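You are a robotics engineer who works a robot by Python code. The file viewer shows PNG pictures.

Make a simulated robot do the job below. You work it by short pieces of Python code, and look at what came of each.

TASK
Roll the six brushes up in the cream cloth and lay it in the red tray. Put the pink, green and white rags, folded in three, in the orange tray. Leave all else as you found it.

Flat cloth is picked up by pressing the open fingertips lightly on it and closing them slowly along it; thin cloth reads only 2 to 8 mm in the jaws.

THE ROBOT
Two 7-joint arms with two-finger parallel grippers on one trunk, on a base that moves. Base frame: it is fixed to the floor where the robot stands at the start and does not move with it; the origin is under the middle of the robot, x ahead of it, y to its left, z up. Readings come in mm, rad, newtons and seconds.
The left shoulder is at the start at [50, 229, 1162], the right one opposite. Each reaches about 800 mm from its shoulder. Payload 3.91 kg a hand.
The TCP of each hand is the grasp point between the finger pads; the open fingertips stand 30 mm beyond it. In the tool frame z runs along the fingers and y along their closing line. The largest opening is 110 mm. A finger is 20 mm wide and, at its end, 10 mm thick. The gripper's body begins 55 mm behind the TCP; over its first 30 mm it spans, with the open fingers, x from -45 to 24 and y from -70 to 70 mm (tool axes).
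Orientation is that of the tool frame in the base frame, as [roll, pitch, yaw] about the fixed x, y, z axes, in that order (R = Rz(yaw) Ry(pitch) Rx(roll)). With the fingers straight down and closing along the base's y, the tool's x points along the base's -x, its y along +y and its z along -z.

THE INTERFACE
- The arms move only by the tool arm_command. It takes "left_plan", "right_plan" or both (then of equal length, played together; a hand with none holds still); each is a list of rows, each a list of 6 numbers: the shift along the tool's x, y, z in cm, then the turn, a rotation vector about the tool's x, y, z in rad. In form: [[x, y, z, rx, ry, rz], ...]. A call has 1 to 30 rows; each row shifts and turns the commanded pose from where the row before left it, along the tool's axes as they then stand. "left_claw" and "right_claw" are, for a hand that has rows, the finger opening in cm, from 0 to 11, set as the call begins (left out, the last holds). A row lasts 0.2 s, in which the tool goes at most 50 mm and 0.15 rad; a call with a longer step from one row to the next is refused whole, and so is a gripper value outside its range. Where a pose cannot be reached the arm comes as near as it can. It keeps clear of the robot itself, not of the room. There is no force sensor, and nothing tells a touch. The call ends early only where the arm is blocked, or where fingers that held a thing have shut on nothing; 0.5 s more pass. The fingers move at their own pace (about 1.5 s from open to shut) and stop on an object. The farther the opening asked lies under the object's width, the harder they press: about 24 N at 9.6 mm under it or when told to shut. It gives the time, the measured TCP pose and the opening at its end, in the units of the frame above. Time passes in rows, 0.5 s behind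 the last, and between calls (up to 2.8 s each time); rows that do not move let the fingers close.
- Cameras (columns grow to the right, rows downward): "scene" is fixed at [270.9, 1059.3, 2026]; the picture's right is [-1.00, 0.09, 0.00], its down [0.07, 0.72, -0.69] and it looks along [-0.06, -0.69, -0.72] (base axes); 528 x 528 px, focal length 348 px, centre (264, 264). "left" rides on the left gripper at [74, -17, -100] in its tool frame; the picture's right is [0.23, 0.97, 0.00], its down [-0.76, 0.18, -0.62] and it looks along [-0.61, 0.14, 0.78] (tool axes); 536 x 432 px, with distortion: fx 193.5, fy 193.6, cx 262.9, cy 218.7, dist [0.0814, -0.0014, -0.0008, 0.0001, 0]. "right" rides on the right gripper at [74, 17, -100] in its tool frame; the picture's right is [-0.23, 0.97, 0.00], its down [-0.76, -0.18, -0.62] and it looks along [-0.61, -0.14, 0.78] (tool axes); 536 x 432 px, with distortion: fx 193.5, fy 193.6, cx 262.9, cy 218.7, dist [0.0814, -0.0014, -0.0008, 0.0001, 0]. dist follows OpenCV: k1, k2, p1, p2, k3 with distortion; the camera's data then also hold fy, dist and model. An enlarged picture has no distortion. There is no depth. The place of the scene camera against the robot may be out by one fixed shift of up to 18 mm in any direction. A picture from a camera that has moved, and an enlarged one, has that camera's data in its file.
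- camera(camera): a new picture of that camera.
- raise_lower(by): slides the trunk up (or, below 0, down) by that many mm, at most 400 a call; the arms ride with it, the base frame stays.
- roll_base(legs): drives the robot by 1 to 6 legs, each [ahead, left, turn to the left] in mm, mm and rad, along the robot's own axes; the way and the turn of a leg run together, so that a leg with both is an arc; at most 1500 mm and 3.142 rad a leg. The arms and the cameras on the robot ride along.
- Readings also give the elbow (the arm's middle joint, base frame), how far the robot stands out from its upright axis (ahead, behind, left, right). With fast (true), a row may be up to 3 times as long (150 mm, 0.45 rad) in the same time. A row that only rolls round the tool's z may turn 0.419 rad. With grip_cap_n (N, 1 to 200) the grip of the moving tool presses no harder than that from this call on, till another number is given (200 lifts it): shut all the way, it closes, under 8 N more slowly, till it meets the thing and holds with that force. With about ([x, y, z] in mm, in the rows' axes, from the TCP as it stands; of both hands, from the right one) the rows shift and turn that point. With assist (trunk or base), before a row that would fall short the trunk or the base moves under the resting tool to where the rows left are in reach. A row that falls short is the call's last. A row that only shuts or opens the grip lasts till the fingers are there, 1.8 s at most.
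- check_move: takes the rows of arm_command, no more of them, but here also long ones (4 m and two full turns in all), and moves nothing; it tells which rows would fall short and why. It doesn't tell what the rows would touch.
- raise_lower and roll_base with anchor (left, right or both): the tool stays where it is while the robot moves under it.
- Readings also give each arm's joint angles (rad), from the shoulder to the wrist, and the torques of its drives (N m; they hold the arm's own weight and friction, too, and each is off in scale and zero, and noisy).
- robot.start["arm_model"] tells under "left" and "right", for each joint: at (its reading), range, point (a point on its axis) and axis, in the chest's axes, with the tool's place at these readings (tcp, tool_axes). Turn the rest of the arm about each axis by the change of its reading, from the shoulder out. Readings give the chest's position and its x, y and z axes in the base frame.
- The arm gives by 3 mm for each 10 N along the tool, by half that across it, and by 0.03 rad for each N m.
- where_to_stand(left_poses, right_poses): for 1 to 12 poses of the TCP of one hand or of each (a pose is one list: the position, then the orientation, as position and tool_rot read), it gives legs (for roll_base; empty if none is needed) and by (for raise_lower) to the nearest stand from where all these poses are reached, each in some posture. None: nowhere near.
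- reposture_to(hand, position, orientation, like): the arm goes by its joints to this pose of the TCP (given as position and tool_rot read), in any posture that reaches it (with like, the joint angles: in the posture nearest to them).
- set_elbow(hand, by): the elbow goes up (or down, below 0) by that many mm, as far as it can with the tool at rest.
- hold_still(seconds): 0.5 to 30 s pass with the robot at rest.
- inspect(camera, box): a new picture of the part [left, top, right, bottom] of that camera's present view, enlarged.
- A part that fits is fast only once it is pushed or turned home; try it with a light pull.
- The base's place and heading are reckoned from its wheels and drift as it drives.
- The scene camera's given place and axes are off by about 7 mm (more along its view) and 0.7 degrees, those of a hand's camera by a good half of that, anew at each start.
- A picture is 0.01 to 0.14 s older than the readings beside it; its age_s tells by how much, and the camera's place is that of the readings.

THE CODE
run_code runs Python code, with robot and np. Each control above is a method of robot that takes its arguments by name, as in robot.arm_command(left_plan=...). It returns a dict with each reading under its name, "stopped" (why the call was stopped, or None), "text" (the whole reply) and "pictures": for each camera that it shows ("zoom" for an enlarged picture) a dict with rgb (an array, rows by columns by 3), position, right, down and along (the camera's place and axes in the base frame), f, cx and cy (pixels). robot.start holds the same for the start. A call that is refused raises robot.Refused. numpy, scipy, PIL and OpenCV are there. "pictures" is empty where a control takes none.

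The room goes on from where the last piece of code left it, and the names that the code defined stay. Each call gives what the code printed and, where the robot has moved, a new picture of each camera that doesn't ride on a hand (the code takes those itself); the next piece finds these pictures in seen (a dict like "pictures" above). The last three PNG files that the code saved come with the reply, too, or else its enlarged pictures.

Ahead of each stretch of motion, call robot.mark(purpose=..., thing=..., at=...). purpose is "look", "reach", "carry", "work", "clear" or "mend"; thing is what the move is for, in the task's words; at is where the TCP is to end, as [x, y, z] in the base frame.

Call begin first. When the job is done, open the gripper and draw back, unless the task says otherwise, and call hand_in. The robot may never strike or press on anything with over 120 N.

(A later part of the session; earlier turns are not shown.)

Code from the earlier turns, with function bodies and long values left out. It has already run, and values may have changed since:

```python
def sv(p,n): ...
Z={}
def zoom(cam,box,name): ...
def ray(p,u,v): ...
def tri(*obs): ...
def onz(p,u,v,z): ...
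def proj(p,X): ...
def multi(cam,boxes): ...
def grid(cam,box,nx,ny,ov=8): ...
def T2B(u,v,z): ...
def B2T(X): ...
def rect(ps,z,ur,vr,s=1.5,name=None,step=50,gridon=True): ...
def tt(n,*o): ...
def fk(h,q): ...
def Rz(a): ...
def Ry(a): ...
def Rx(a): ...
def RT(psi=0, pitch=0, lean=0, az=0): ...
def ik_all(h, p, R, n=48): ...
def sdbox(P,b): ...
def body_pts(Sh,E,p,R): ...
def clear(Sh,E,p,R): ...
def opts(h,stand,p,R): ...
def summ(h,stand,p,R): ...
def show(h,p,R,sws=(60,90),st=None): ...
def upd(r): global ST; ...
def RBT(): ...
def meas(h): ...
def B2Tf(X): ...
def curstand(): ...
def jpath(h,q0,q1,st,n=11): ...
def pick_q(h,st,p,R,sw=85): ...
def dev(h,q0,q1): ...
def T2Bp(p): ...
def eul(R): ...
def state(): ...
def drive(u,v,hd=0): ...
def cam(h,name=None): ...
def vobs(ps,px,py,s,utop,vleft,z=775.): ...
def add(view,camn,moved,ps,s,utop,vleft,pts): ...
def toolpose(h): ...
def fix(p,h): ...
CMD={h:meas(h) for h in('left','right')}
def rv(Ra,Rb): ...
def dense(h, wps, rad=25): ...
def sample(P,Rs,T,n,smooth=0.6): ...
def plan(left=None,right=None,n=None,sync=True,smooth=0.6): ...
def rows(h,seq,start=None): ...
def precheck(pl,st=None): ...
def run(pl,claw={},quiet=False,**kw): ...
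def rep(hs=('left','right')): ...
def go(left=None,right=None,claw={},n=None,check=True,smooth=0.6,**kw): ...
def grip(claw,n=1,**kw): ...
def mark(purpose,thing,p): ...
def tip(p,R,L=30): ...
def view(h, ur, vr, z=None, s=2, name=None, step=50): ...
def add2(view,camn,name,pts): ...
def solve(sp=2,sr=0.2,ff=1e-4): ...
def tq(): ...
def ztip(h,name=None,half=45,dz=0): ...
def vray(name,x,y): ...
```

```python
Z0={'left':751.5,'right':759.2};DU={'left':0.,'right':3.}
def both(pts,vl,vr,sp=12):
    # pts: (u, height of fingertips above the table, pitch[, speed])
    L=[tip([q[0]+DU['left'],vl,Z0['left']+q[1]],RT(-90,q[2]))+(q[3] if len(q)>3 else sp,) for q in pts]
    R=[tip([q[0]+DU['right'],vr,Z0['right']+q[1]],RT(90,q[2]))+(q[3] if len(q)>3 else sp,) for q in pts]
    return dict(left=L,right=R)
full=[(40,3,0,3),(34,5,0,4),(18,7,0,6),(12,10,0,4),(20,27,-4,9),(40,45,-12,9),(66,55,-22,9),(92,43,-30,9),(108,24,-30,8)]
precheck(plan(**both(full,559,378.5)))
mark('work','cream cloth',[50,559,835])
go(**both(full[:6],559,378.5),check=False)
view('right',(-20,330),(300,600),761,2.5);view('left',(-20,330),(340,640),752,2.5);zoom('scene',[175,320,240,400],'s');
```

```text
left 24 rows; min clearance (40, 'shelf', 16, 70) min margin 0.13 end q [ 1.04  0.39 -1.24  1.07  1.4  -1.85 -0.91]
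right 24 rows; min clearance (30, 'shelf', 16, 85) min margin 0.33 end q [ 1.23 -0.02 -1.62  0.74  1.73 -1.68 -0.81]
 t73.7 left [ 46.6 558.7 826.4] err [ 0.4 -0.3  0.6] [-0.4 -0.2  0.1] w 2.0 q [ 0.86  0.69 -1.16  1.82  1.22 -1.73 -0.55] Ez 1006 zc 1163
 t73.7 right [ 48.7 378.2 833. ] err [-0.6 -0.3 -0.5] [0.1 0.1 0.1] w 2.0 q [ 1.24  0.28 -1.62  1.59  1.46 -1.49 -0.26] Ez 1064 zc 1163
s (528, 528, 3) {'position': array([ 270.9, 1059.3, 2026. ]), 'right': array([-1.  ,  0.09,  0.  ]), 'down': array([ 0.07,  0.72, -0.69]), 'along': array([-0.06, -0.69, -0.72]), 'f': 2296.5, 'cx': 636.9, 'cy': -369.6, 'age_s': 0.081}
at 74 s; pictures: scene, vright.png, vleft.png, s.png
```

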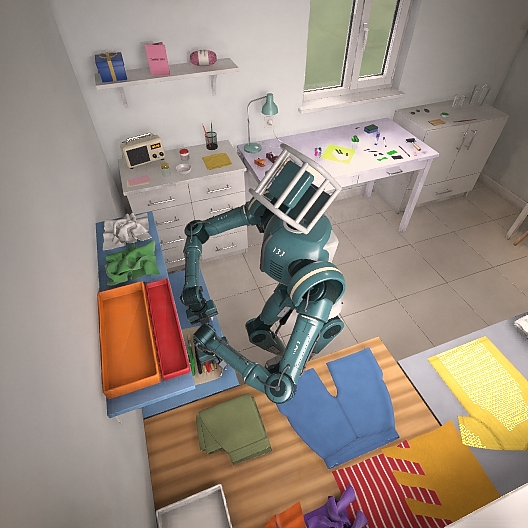

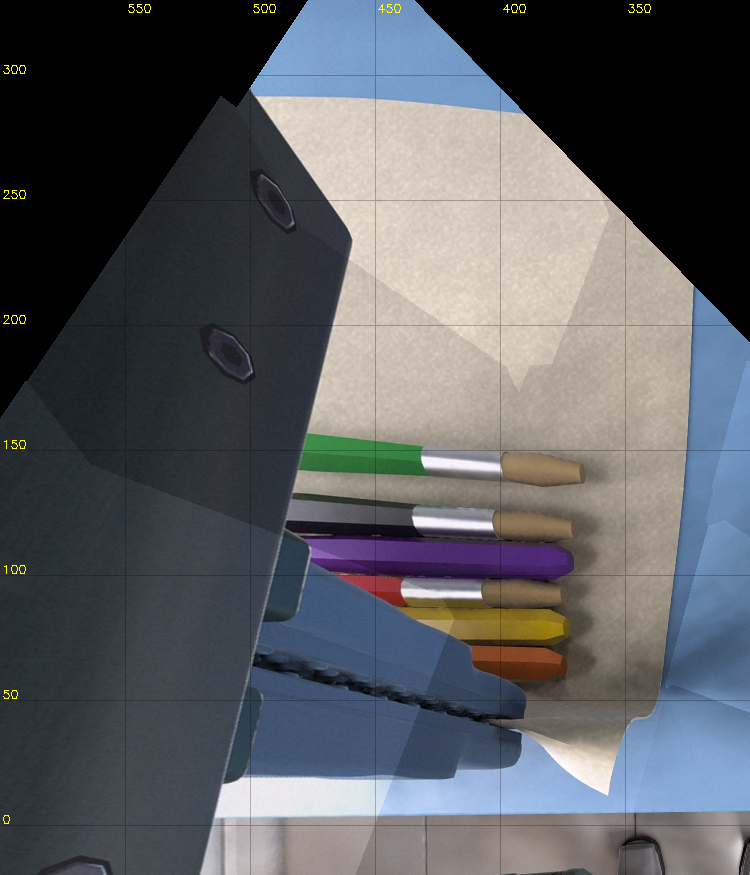

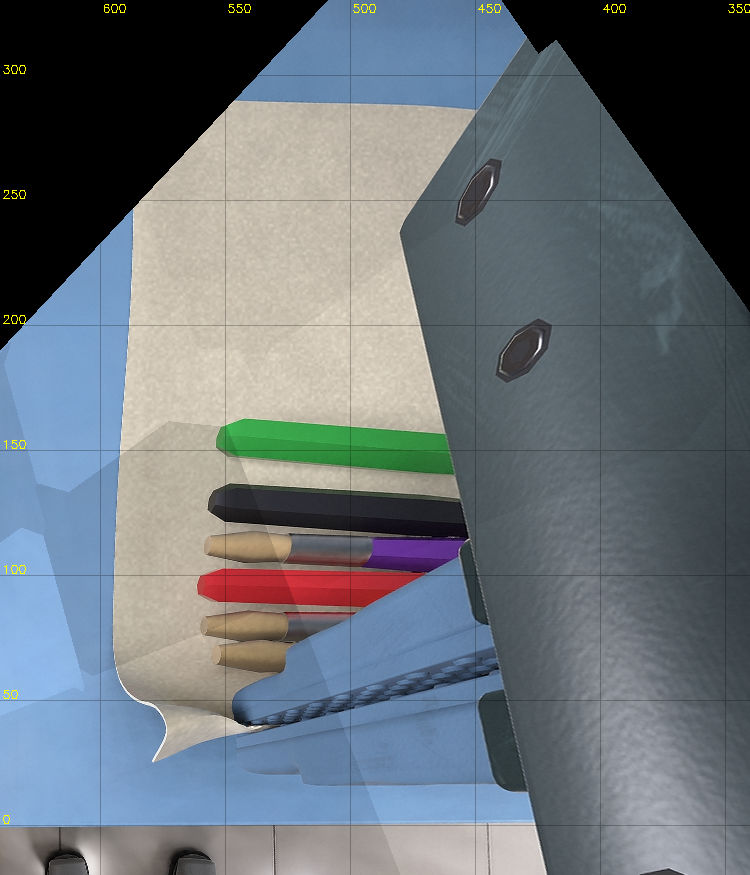

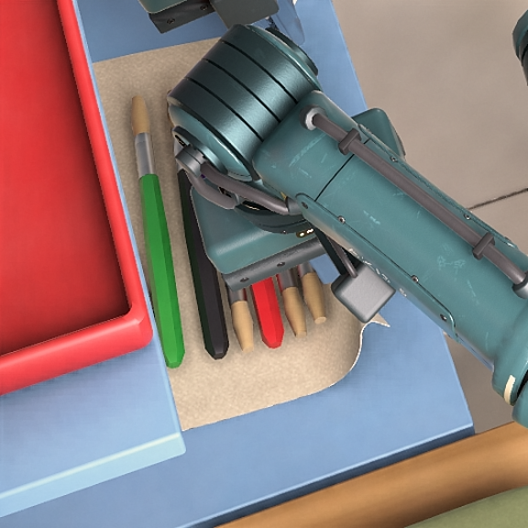

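```python
mark('work','cream cloth',[127,559,805])
go(**both([(66,56,-22,9),(93,45,-30,9),(112,27,-30,8)],559,378.5),check=False)
view('right',(-20,330),(300,600),761,2.5);view('left',(-20,330),(340,640),752,2.5);zoom('scene',[175,320,240,400],'s');
```

```text
t76.9 left [127.6 558.6 805.8] err [ 0.6 -0.4  1.3] [-0.4 -0.2  0.1] w 2.0 q [ 1.08  0.4  -1.32  1.06  1.47 -1.81 -0.92] Ez 1029 zc 1162
 t76.9 right [128.7 378.7 811.4] err [-1.3  0.2 -0.8] [ 0.1  0.1 -0.1] w 2.0 q [ 1.22 -0.02 -1.56  0.72  1.68 -1.7  -0.81] Ez 1055 zc 1162
s (528, 528, 3) {'position': array([ 270.9, 1059.3, 2026. ]), 'right': array([-1.  ,  0.09,  0.  ]), 'down': array([ 0.07,  0.72, -0.69]), 'along': array([-0.06, -0.69, -0.72]), 'f': 2296.5, 'cx': 636.9, 'cy': -369.6, 'age_s': 0.088}
at 77 s; pictures: scene, vright.png, vleft.png, s.png
```

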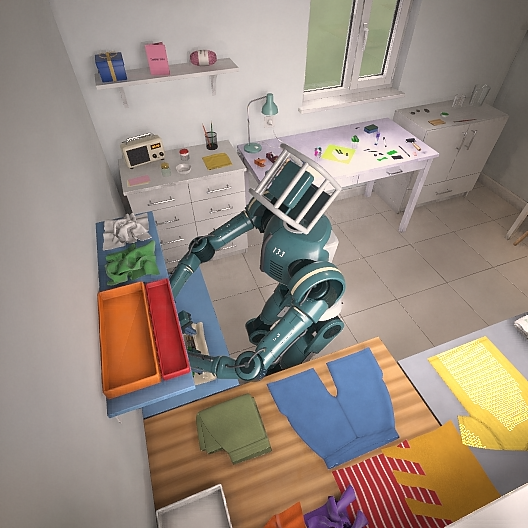

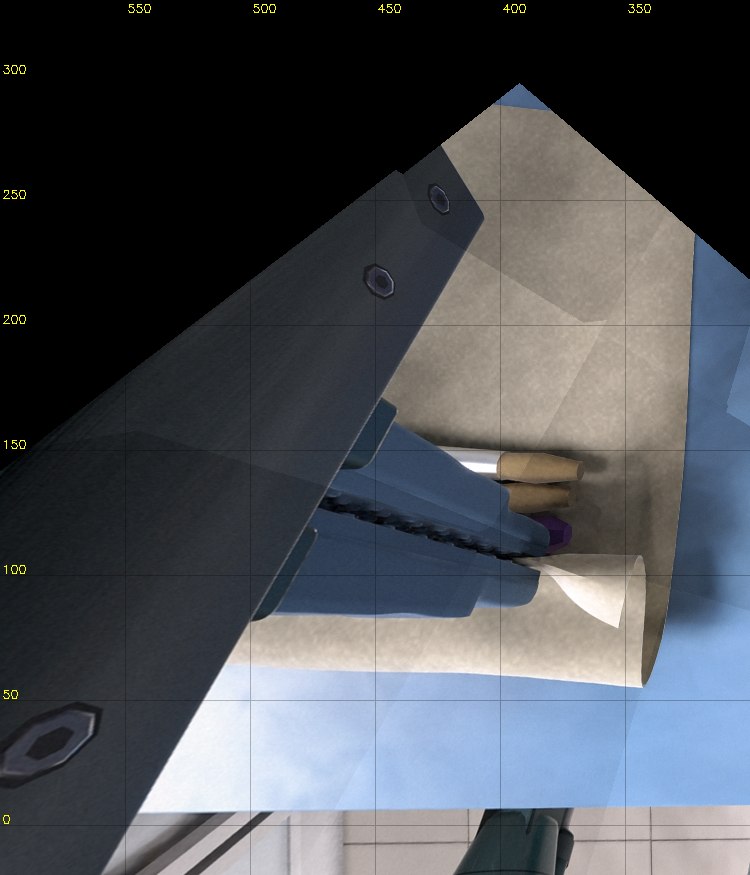

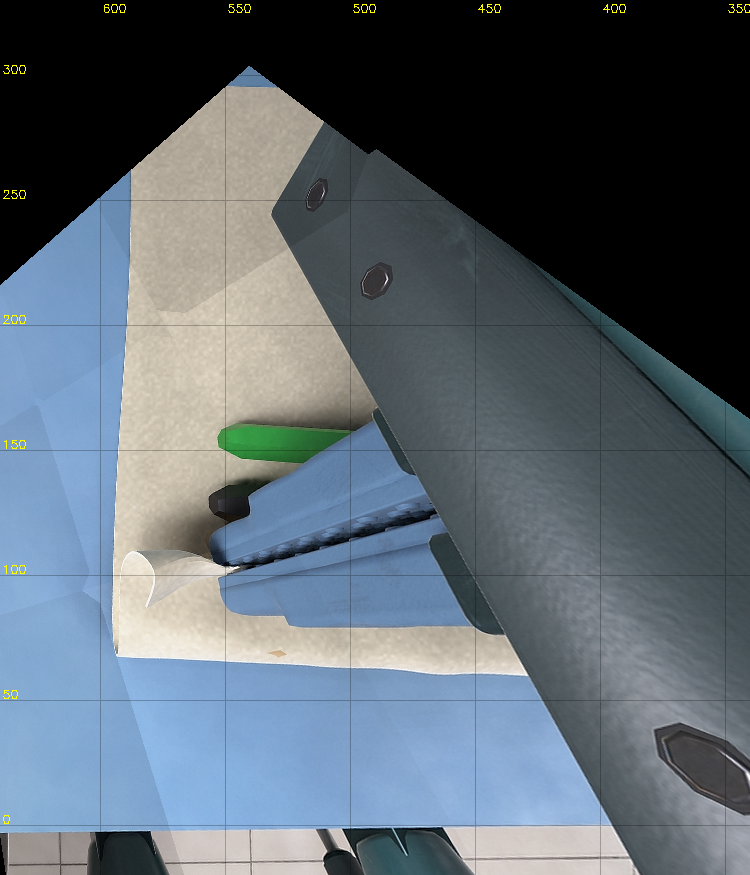

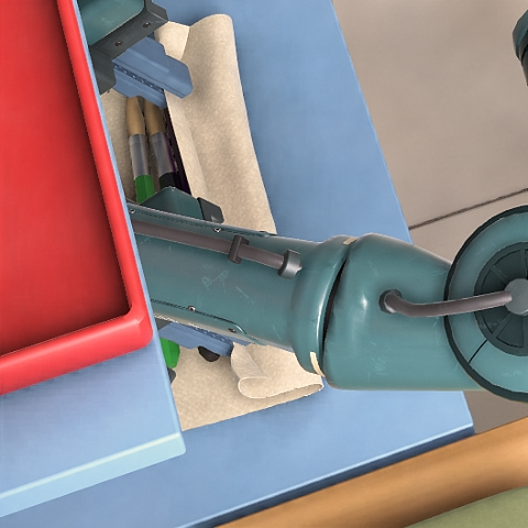

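```python
mark('clear','cream cloth',[170,559,825])
go(**both([(114,27,-30,8)],559,378.5),claw={'left':14,'right':14},check=False,n=2,quiet=True)
go(**both([(135,26,-25,9),(160,28,-15,10),(165,55,0,14)],559,378.5),check=False)
view('right',(-20,330),(300,600),761,2.5);view('left',(-20,330),(340,640),752,2.5);zoom('scene',[175,320,240,400],'s');
```

```text
t80.3 left [166.1 559.  837.2] err [ 1.1 -0.   0.7] [-0.3 -0.1  0.2] w 13.9 q [ 1.11  0.59 -1.32  1.49  1.2  -1.52 -0.71] Ez 1048 zc 1163
 t80.3 right [167.5 378.4 844.2] err [-0.5 -0.1  0. ] [-0.   0.1  0. ] w 13.9 q [ 1.35  0.18 -1.65  1.24  1.4  -1.39 -0.48] Ez 1092 zc 1163
s (528, 528, 3) {'position': array([ 270.9, 1059.3, 2026. ]), 'right': array([-1.  ,  0.09,  0.  ]), 'down': array([ 0.07,  0.72, -0.69]), 'along': array([-0.06, -0.69, -0.72]), 'f': 2296.5, 'cx': 636.9, 'cy': -369.6, 'age_s': 0.064}
at 80 s; pictures: scene, vright.png, vleft.png, s.png
```

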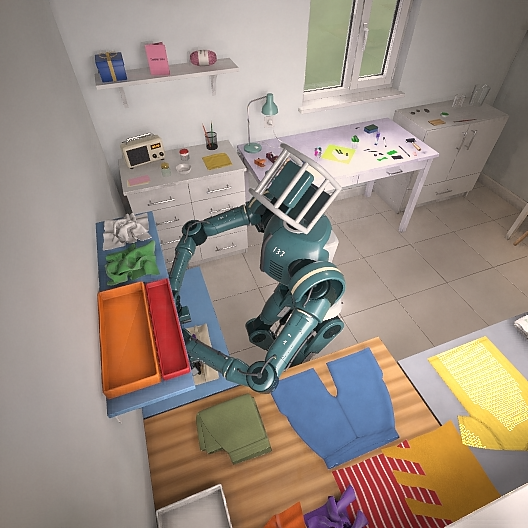

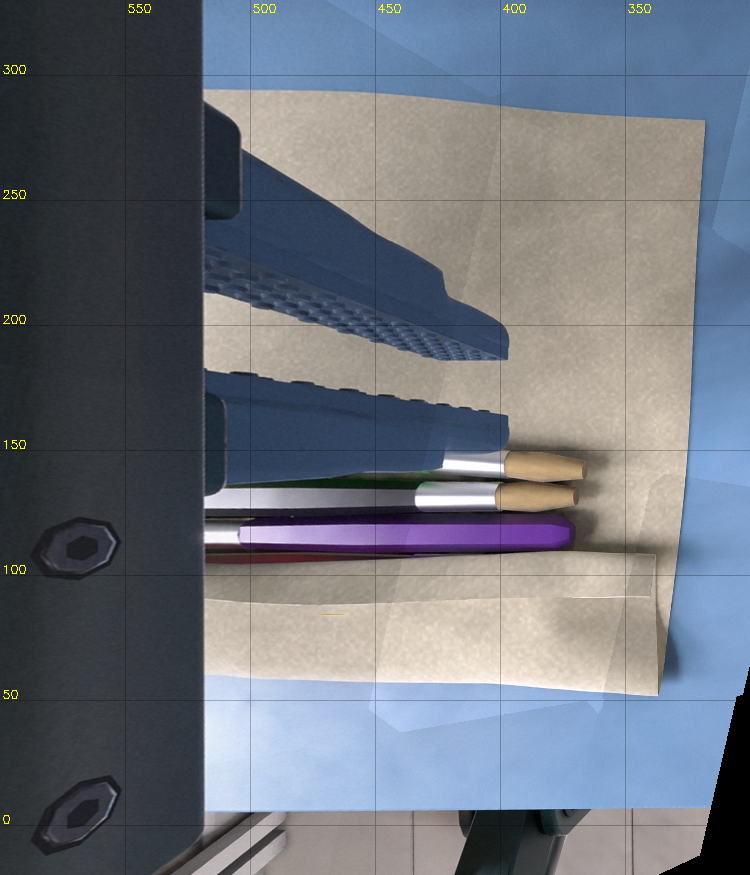

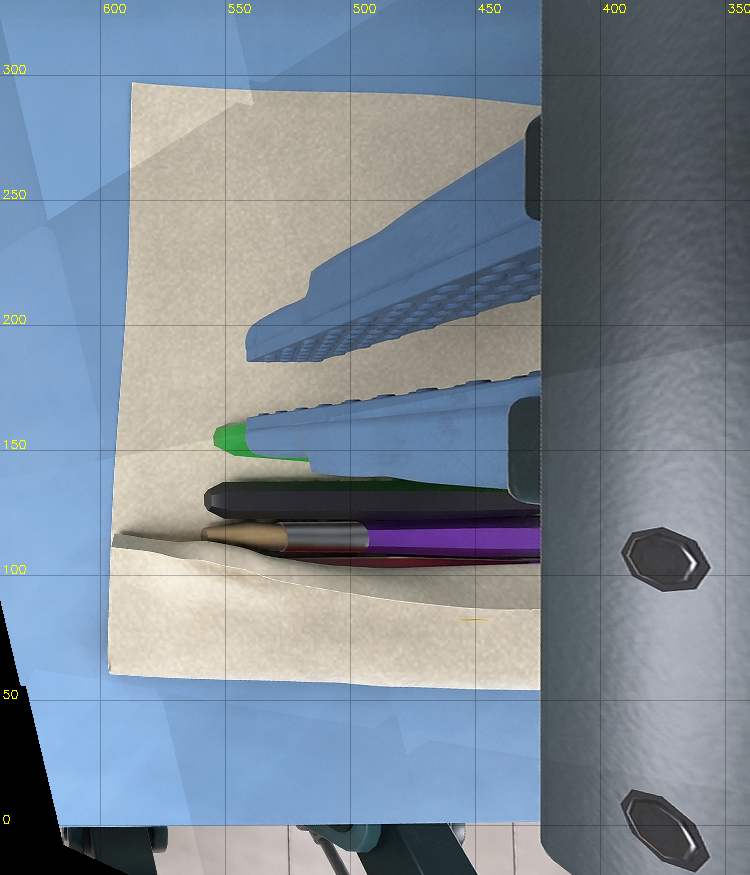

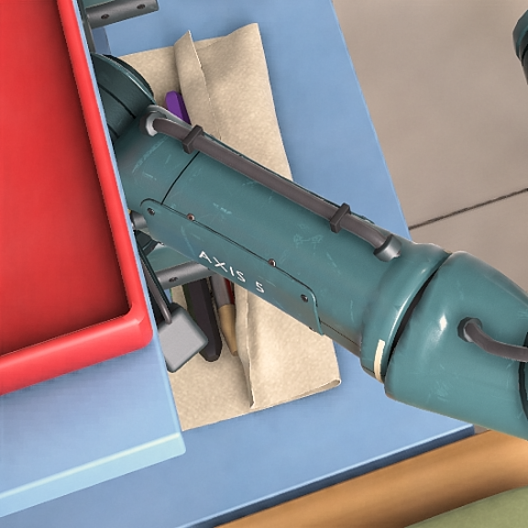

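```python
def zpt(h,pt,half=60,name=None):
    p=fix(robot.camera(camera=h)['pictures'][h],h);c=proj(p,T2B(*pt))[0];W,H=(528,528) if h=='scene' else (536,432);a=1 if h=='scene' else 1.24
    b=[int(max(0,c[0]-half*a)),int(max(0,c[1]-half)),int(min(W,c[0]+half*a)),int(min(H,c[1]+half))]
    q=fix(robot.inspect(camera=h,box=b)['pictures']['zoom'],h);Z[name or 'z'+h]=q;sv(q,(name or 'z'+h)+'.png');return q
zpt('left',[100,540,765],90);zpt('right',[100,390,772],90);zpt('scene',[100,570,765],16);
```

```text
at 80 s; pictures: zleft.png, zright.png, zscene.png
```

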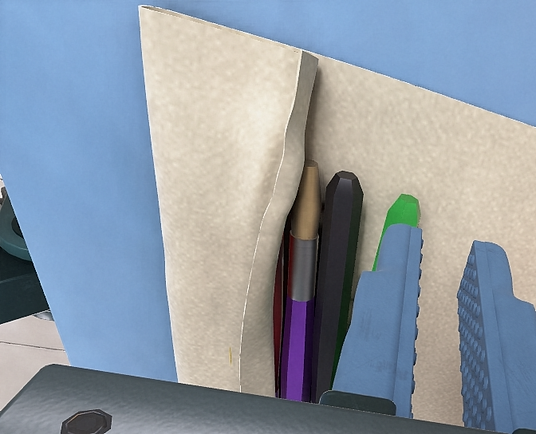

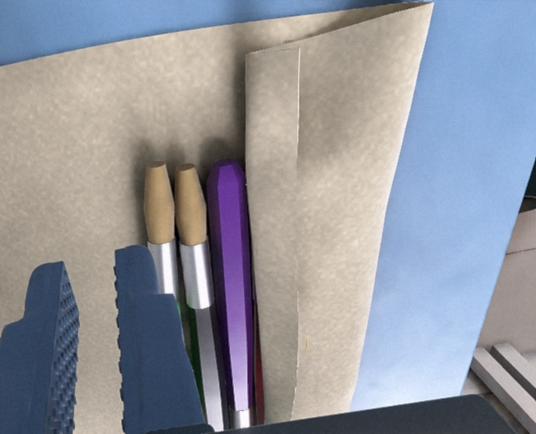

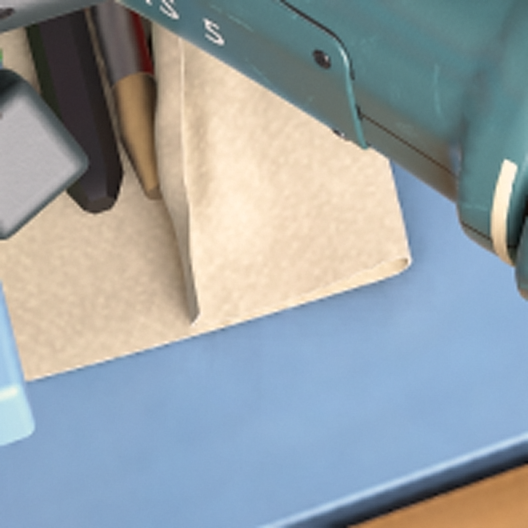

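```python
mark('mend','cream cloth',[106,470,802])
L=[([120,562,842],RT(-90,0),20),([90,562,835],RT(-90,0),15),([90,562,802],RT(-90,0),12),([107,558,802],RT(-90,0),8),([106,470,802],RT(-90,0),14)]
R=[([165,330,846],RT(90,0)),([162,290,846],RT(90,0)),([160,260,846],RT(90,0)),([160,235,846],RT(90,0)),([160,215,846],RT(90,0))]
go(left=L,right=R,claw={'left':0})
view('left',(20,220),(320,620),765,3);zoom('scene',[175,320,240,400],'s');
```

```text
left 16 rows; min clearance (21, 'shelf', 1, 75) min margin 0.44 end q [ 1.07  0.44 -1.45  1.6   1.11 -1.49 -0.42]
right 16 rows; min clearance (7, 'shelf', 0, 90) min margin 0.63 end q [ 1.32  0.64 -1.61  1.54  1.37 -1.38 -0.65]
 t83.9 left [107.2 469.6 803.1] err [ 1.2 -0.4  1.1] [-0.  -0.1 -0. ] w 0.0 q [ 1.02  0.43 -1.39  1.6   1.08 -1.53 -0.44] Ez 1016 zc 1163
 t83.9 right [159.9 214.9 845.4] err [-0.1 -0.1 -0.6] [0.1 0.3 0. ] w 13.9 q [ 1.35  0.64 -1.66  1.53  1.4  -1.35 -0.65] Ez 1104 zc 1163
s (528, 528, 3) {'position': array([ 270.9, 1059.3, 2026. ]), 'right': array([-1.  ,  0.09,  0.  ]), 'down': array([ 0.07,  0.72, -0.69]), 'along': array([-0.06, -0.69, -0.72]), 'f': 2296.5, 'cx': 636.9, 'cy': -369.6, 'age_s': 0.102}
at 84 s; pictures: scene, vleft.png, s.png
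```

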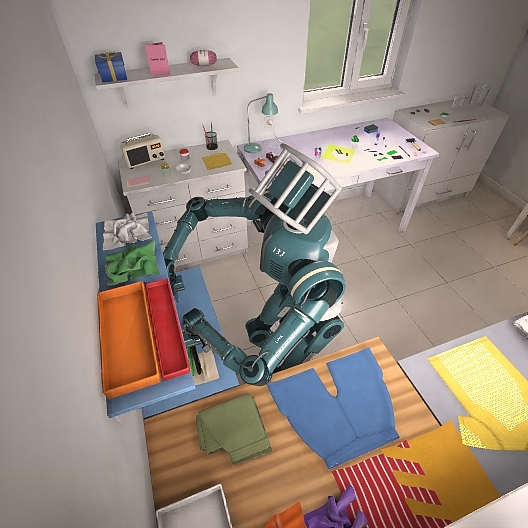

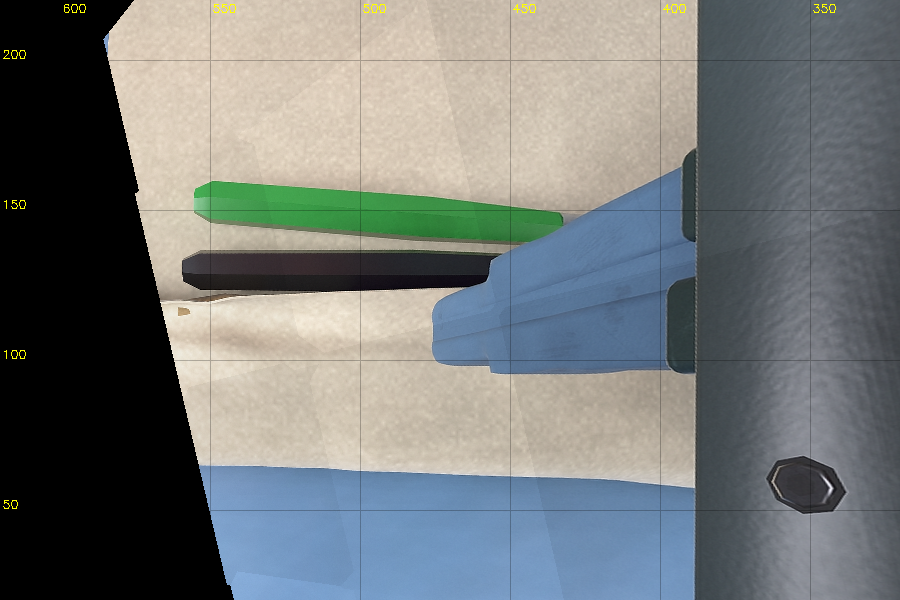

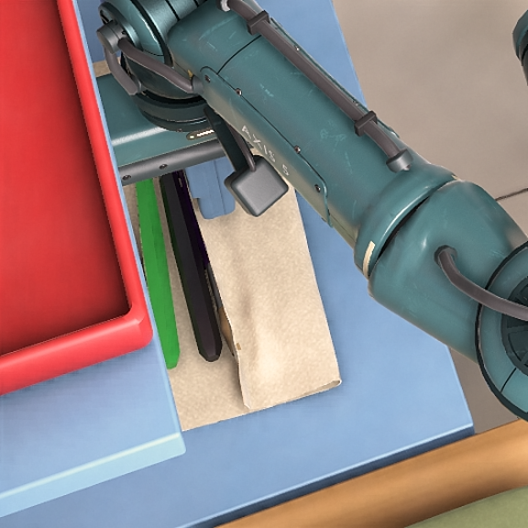

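```python
zpt('right',[105,370,770],50);view('right',(20,320),(280,480),765,3);
```

```text
at 84 s; pictures: zright.png, vright.png
```

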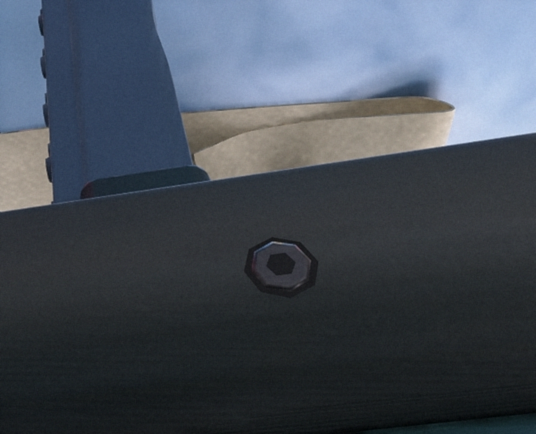

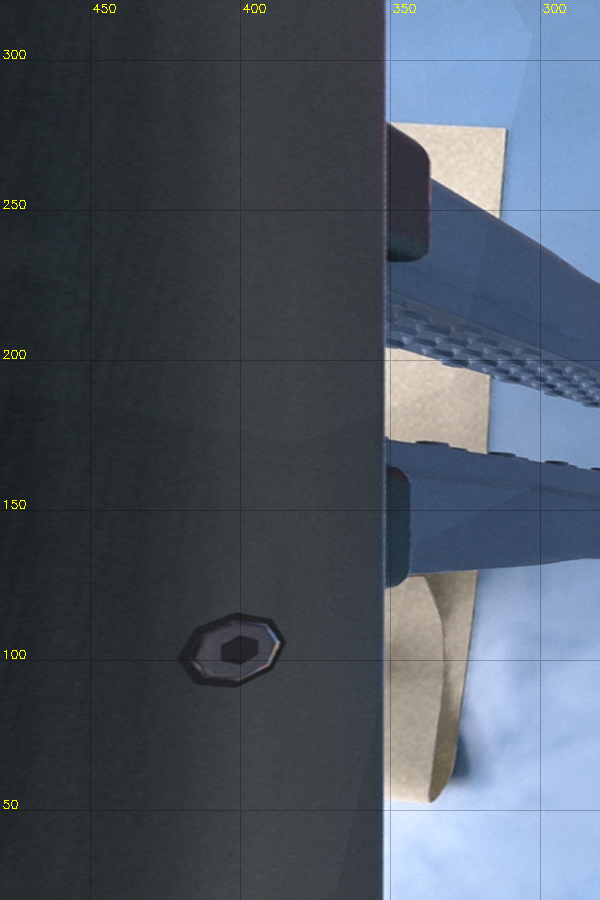

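```python
def RL_(pit=0,ln=0,az=0): return RT(-90,pit,-ln,az)   # ln>0: hand's body leans outward (to the left)
def RR_(pit=0,ln=0,az=0): return RT(90,pit,ln,az)
print(RL_(0,6)[:,2],RR_(0,6)[:,2])
st2=(-283,390,0,1162)
for h,p,R in (('left',[276,540,751],RL_(0,5)),('right',[272,415,759],RR_(0,5)),('right',[-10,430,775],RR_(0,20)),('left',[100,485,755],RL_(0,20)),('right',[300,415,775],RR_(20,5))):
    P,R=tip(p,R);print(h,p,summ(h,st2,P,R))
mark('reach','cream cloth',[276,540,815])
go(left=[([112,480,822],RL_(0,1),15),tip([223,540,785],RL_(0,5))],right=[([162,250,835],RR_(0,1)),tip([219,415,793],RR_(0,5))],claw={'left':40,'right':40})
def rebase():
    for h in CMD: 
        p,R=CMD[h];c0=np.array([ST0[0],ST0[1],ST0[3]]);s1=curstand();c1=np.array([s1[0],s1[1],s1[3]]);Rd=Rz(s1[2]-ST0[2]);CMD[h]=(c1+Rd@(p-c0),Rd@R)
def drive2(u,v,hd=0):
    global ST0
    ST0=curstand();r=drive(u,v,hd);rebase();print('stand',np.round(curstand(),1),r['stopped']);rep()
drive2(-283,390.5)
view('right',(120,380),(290,560),761,2.5);view('left',(120,380),(400,660),752,2.5);
```

```text
[ 0.   -0.1  -0.99] [ 0.    0.1  -0.99]
left [276, 540, 751] sw -30..100
right [272, 415, 759] sw 0..95
right [-10, 430, 775] sw -25..140
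left [100, 485, 755] sw -10..130
right [300, 415, 775] sw -5..95
left 6 rows; min clearance (40, 'shelf', 2, 70) min margin 0.45 end q [ 1.09  0.41 -1.23  1.13  1.19 -1.45 -0.92]
right 6 rows; min clearance (13, 'shelf', 5, 90) min margin 0.38 end q [ 1.33 -0.02 -1.68  0.81  1.52 -1.26 -0.73]
 t86.7 left [223.5 541.8 815.9] err [ 0.5 -0.8  1. ] [-0.1 -0.   0.1] w 40.1 q [ 1.11  0.42 -1.27  1.13  1.22 -1.43 -0.91] Ez 1039 zc 1162
 t86.7 right [217.7 411.6 822.3] err [-1.3 -0.7 -0.6] [0.1 0.1 0. ] w 40.1 q [ 1.3  -0.01 -1.62  0.82  1.46 -1.29 -0.73] Ez 1078 zc 1162
stand [-283.9  388.8   -0.3 1161.6] None
 t88.1 left [276.7 536.  815.4] err [ 0.6 -1.   0.5] [-0.1 -0.   0.2] w 40.1 q [ 1.11  0.42 -1.27  1.13  1.22 -1.43 -0.91] Ez 1038 zc 1162
 t88.1 right [270.1 406.2 822.5] err [-1.1 -0.6 -0.4] [0.1 0.1 0.1] w 40.1 q [ 1.3  -0.01 -1.62  0.82  1.46 -1.29 -0.73] Ez 1078 zc 1162
at 88 s; pictures: scene, vright.png, vleft.png
```

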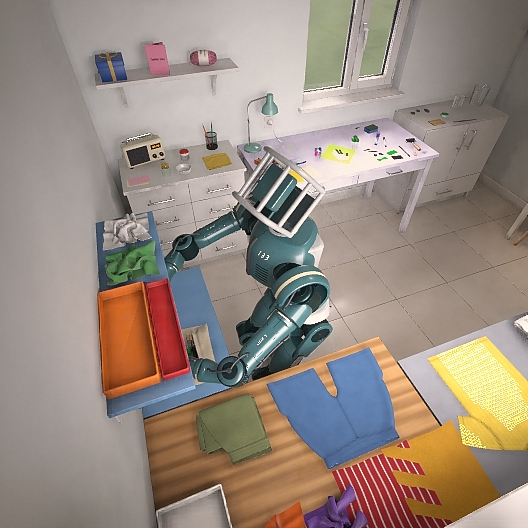

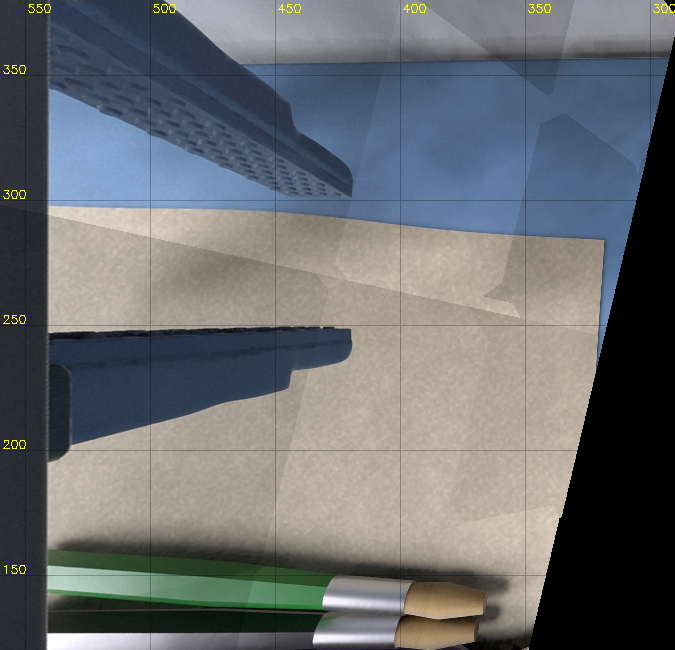

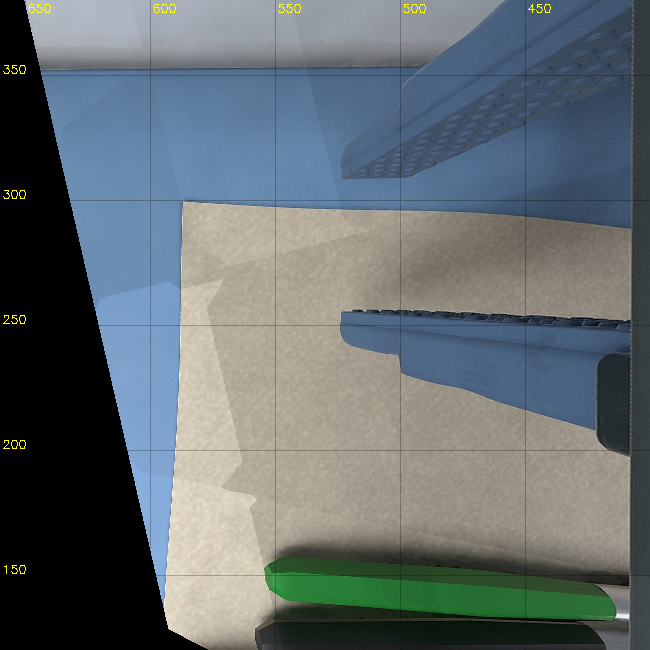

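```python
mark('reach','cream cloth',[280,534,781])
go(left=[tip([280,534,762],RL_(0,5,-2))+(14,),tip([280,534,750.3],RL_(0,5,-2))+(7,)],right=[tip([275.5,410,770],RR_(0,5,-3))+(14,),tip([275.5,410,758],RR_(0,5,-3))+(7,)],check=False);tq()
ztip('left',half=60);ztip('right',half=60);
```

```text
t89.4 left [280.9 535.6 781.7] err [ 0.8 -1.1  1.5] [-0.1  0.1 -0. ] w 40.1 q [ 1.07  0.37 -1.28  1.02  1.2  -1.36 -1.  ] Ez 1026 zc 1162
 t89.4 right [274.6 406.5 789.7] err [-0.7 -0.9  1.8] [ 0.1  0.2 -0. ] w 40.1 q [ 1.24 -0.07 -1.61  0.68  1.44 -1.24 -0.76] Ez 1061 zc 1162
  tq {'left': [13.28, 0.37, 4.2, 1.62, 0.06, -0.09, -0.03], 'right': [17.81, -1.44, 1.83, 2.28, -0.08, 0.07, 0.16]}
at 89 s; pictures: scene, zleft.png, zright.png
```

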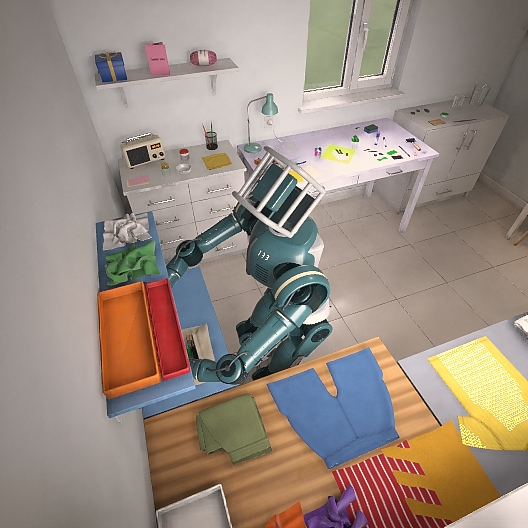

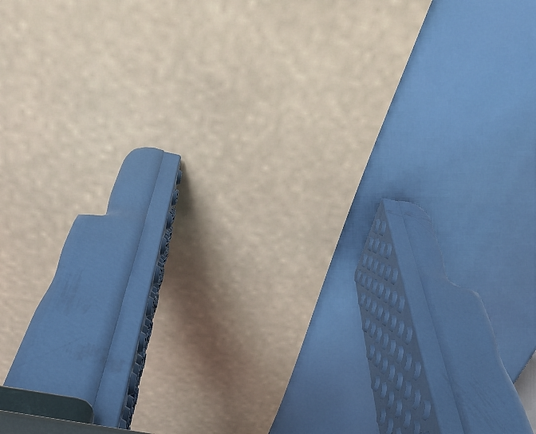

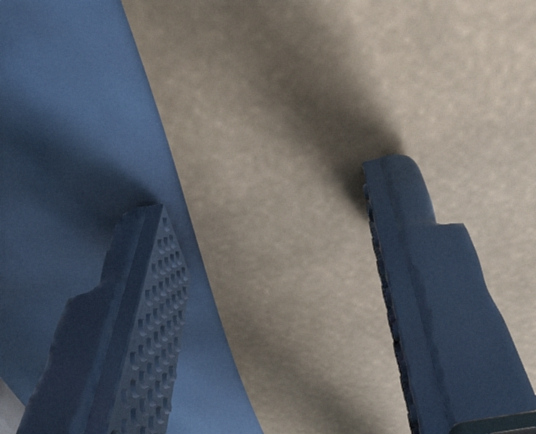

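```python
mark('work','cream cloth',[280,534,781])
grip({'left':0,'right':0},n=8,grip_cap_n=7)
ztip('left',half=60);ztip('right',half=60);
```

```text
t93.5 left [280.6 536.1 781.4] err [ 0.5 -0.5  1.2] [-0.1  0.1 -0. ] w 1.7 q [ 1.07  0.37 -1.28  1.02  1.2  -1.37 -1.  ] Ez 1026 zc 1162
 t93.5 right [274.2 407.9 789.7] err [-1.2  0.5  1.8] [0.2 0.1 0.1] w 2.4 q [ 1.24 -0.07 -1.61  0.68  1.44 -1.24 -0.76] Ez 1061 zc 1162
at 94 s; pictures: scene, zleft.png, zright.png
```

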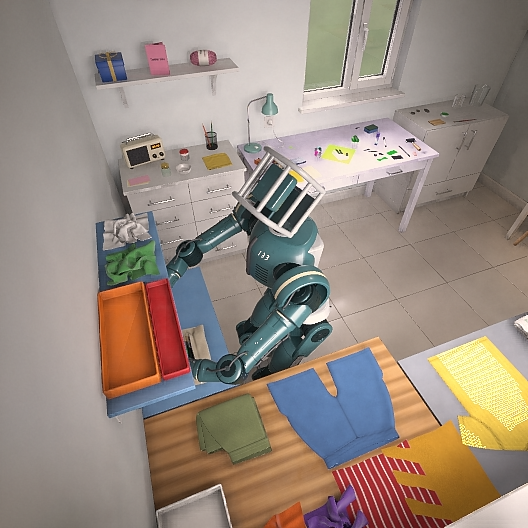

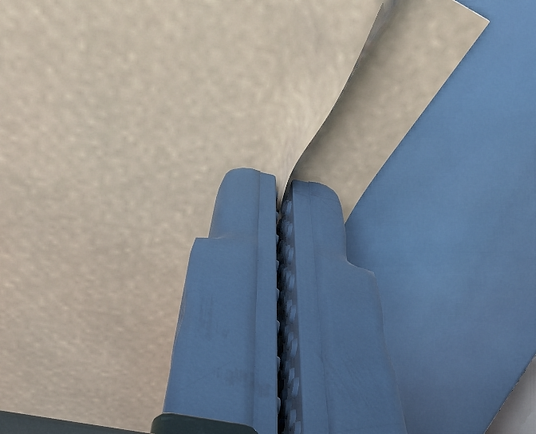

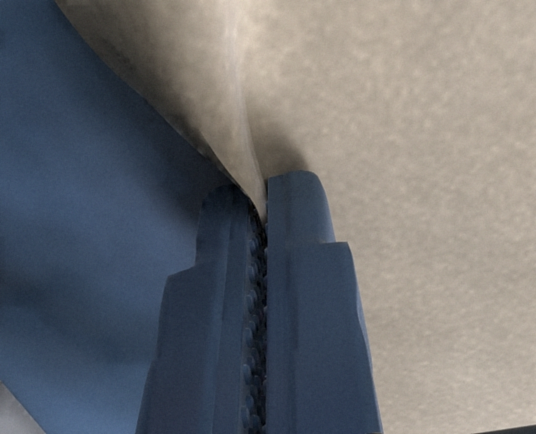

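```python
def both2(pts,sp=12):
    # pts: (u,h,pitch,vl,vr,lean[,speed])
    L=[tip([q[0]+DU['left'],q[3],Z0['left']+q[1]],RL_(q[2],q[5]))+(q[6] if len(q)>6 else sp,) for q in pts]
    R=[tip([q[0]+DU['right'],q[4],Z0['right']+q[1]],RR_(q[2],q[5]))+(q[6] if len(q)>6 else sp,) for q in pts]
    return dict(left=L,right=R)
DU={'left':1.,'right':-2.}
full=[(281,4,3,534,410,5,3),(291,14,12,535,411,5,4),(275,45,22,537,413,5,12),(235,72,28,540,416,5,14),(175,78,28,543,419,5,14),(130,60,25,545,421,5,12),(85,35,20,546,422,5,8),(58,10,12,546,422,5,6)]
precheck(plan(**both2(full)))
mark('work','cream cloth',[120,545,840])
go(**both2(full[:6]),check=False,grip_cap_n=200)
view('right',(0,300),(290,560),765,2.5);view('left',(0,300),(400,660),757,2.5);zoom('scene',[175,320,240,400],'s');
```

```text
left 39 rows; min clearance (22, 'wall', 0, 70) min margin 0.27 end q [ 0.61  0.87 -1.22  2.2   0.69 -1.41 -0.34]
right 39 rows; min clearance (19, 'shelf', 13, 85) min margin 0.33 end q [ 1.22  0.21 -1.84  1.89  0.9  -1.33  0.24]
 t100.8 left [119.2 547.  838.9] err [ 0.8 -0.7  0.3] [-0.2 -0.2  0.1] w 1.7 q [ 0.86  0.89 -1.35  2.19  0.62 -1.33 -0.27] Ez 1028 zc 1161
 t100.8 right [114.  418.7 846.3] err [-1.4  0.3  0. ] [ 0.2  0.2 -0. ] w 2.0 q [ 1.35  0.21 -1.83  1.89  0.81 -1.35  0.25] Ez 1089 zc 1161
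s (528, 528, 3) {'position': array([ 270.9, 1059.3, 2026. ]), 'right': array([-1.  ,  0.09,  0.  ]), 'down': array([ 0.07,  0.72, -0.69]), 'along': array([-0.06, -0.69, -0.72]), 'f': 2296.5, 'cx': 636.9, 'cy': -369.6, 'age_s': 0.107}
at 101 s; pictures: scene, vright.png, vleft.png, s.png
```

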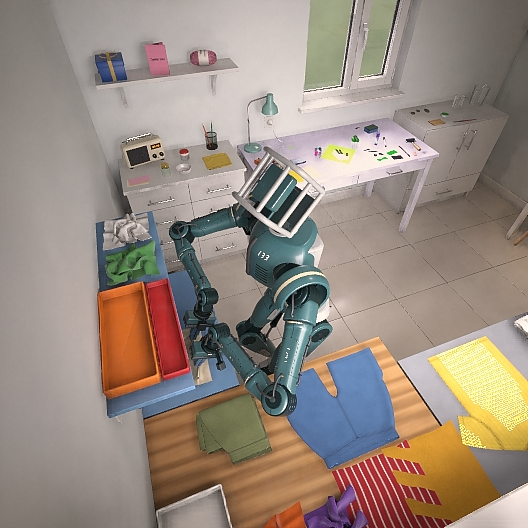

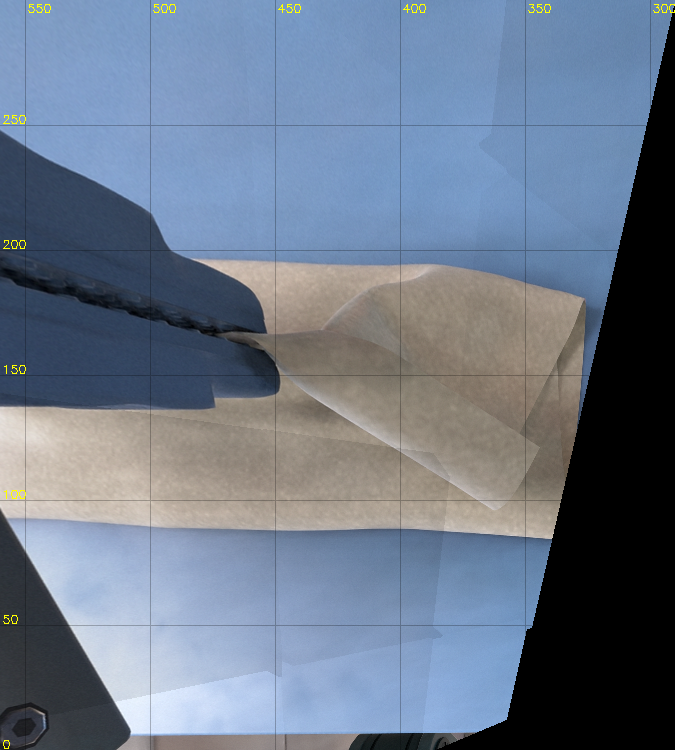

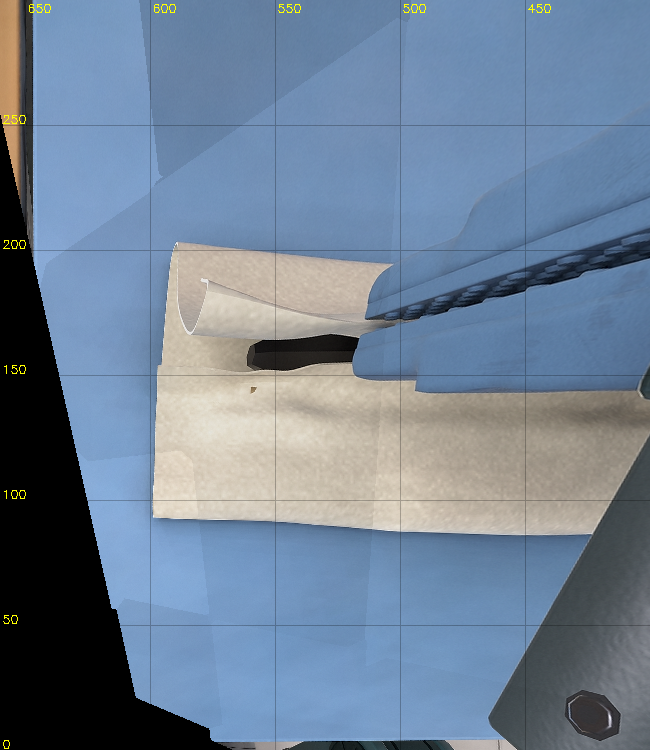

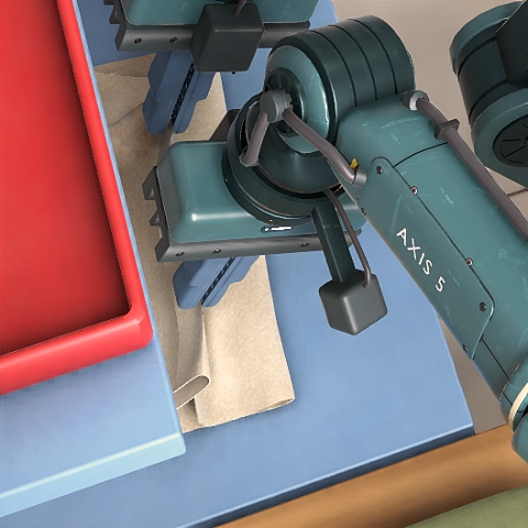

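```python
zpt('right',[130,375,785],95);zpt('scene',[130,370,785],22);
```

```text
at 101 s; pictures: zright.png, zscene.png
```

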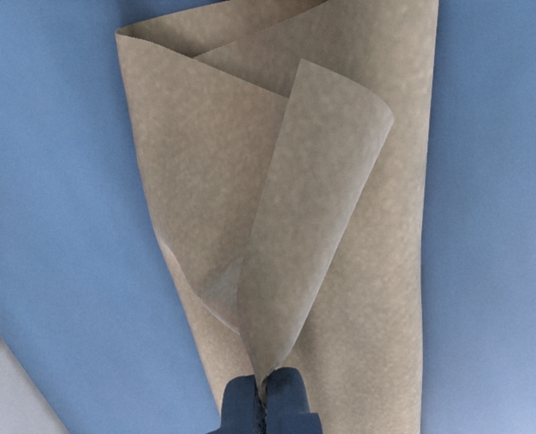

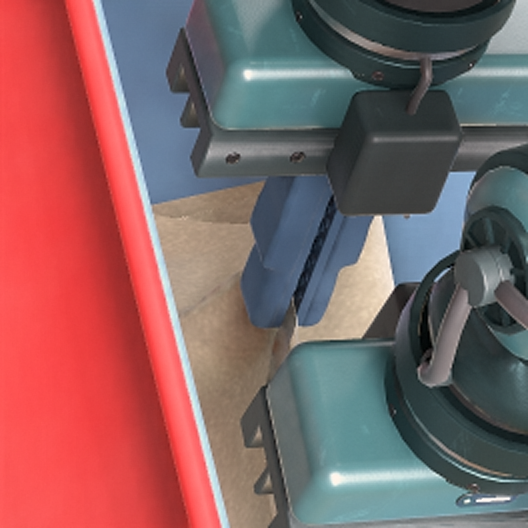

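```python
mark('work','cream cloth',[52,546,790])
go(**both2([(90,40,22,546,422,5,9),(68,20,18,546,422,5,6),(58,9,15,546,422,5,5)]),check=False)
view('right',(0,300),(290,560),765,2.5);view('left',(0,300),(400,660),757,2.5);zoom('scene',[175,320,240,400],'s');
```

```text
t104.0 left [ 52.5 547.2 789.9] err [ 1.2 -1.4  0.5] [ 0.  -0.3  0.3] w 1.7 q [ 0.75  0.9  -1.41  2.22  0.63 -1.33 -0.22] Ez 1012 zc 1162
 t104.0 right [ 46.8 419.8 797.2] err [-1.4  0.4  0.1] [ 0.   0.2 -0.1] w 2.0 q [ 1.23  0.19 -1.88  1.92  0.84 -1.34  0.3 ] Ez 1054 zc 1162
s (528, 528, 3) {'position': array([ 270.9, 1059.3, 2026. ]), 'right': array([-1.  ,  0.09,  0.  ]), 'down': array([ 0.07,  0.72, -0.69]), 'along': array([-0.06, -0.69, -0.72]), 'f': 2296.5, 'cx': 636.9, 'cy': -369.6, 'age_s': 0.107}
at 104 s; pictures: scene, vright.png, vleft.png, s.png
```

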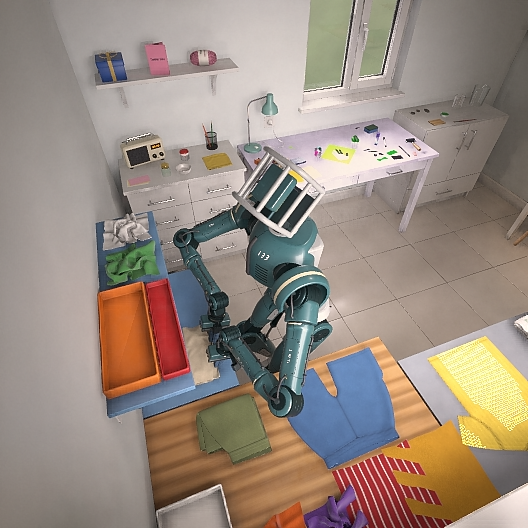

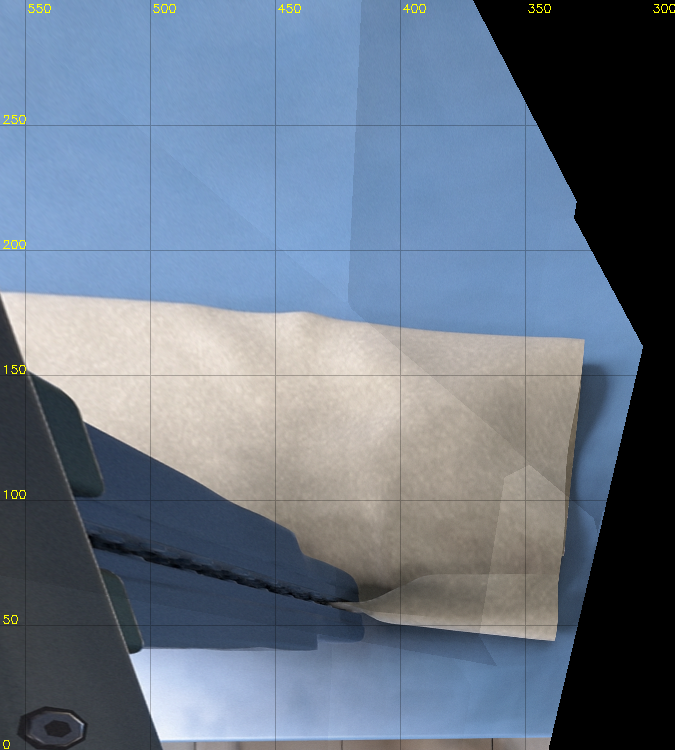

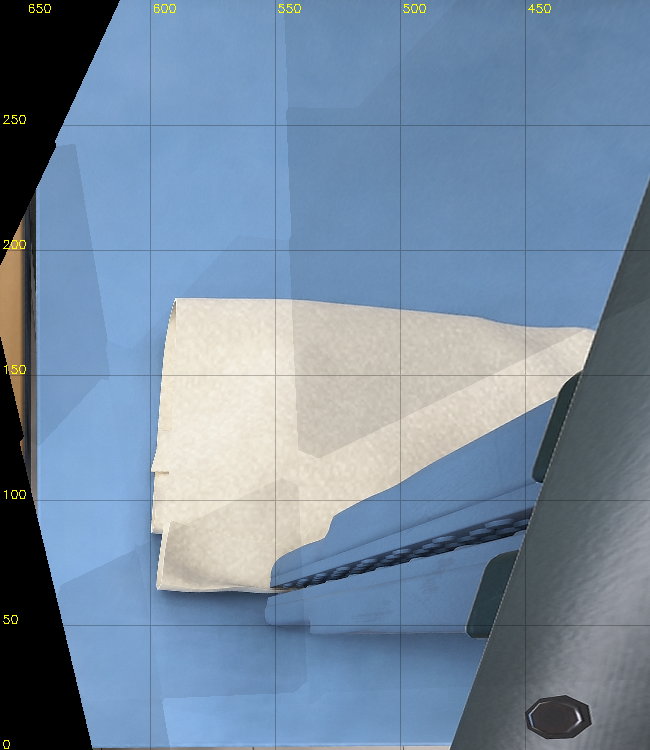

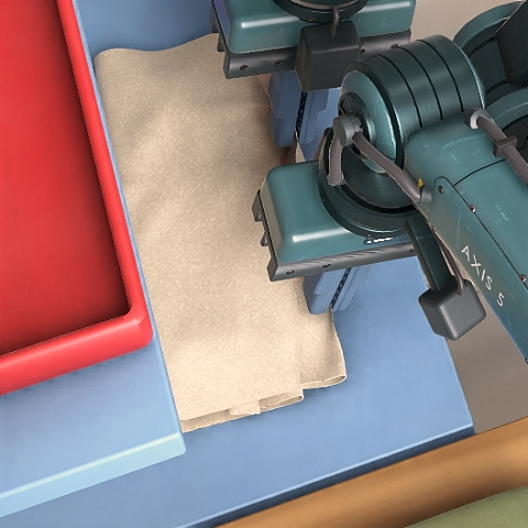

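```python
zpt('left',[120,598,757],55);zpt('right',[115,333,765],55);zpt('scene',[115,598,760],13);
```

```text
at 104 s; pictures: zleft.png, zright.png, zscene.png
```

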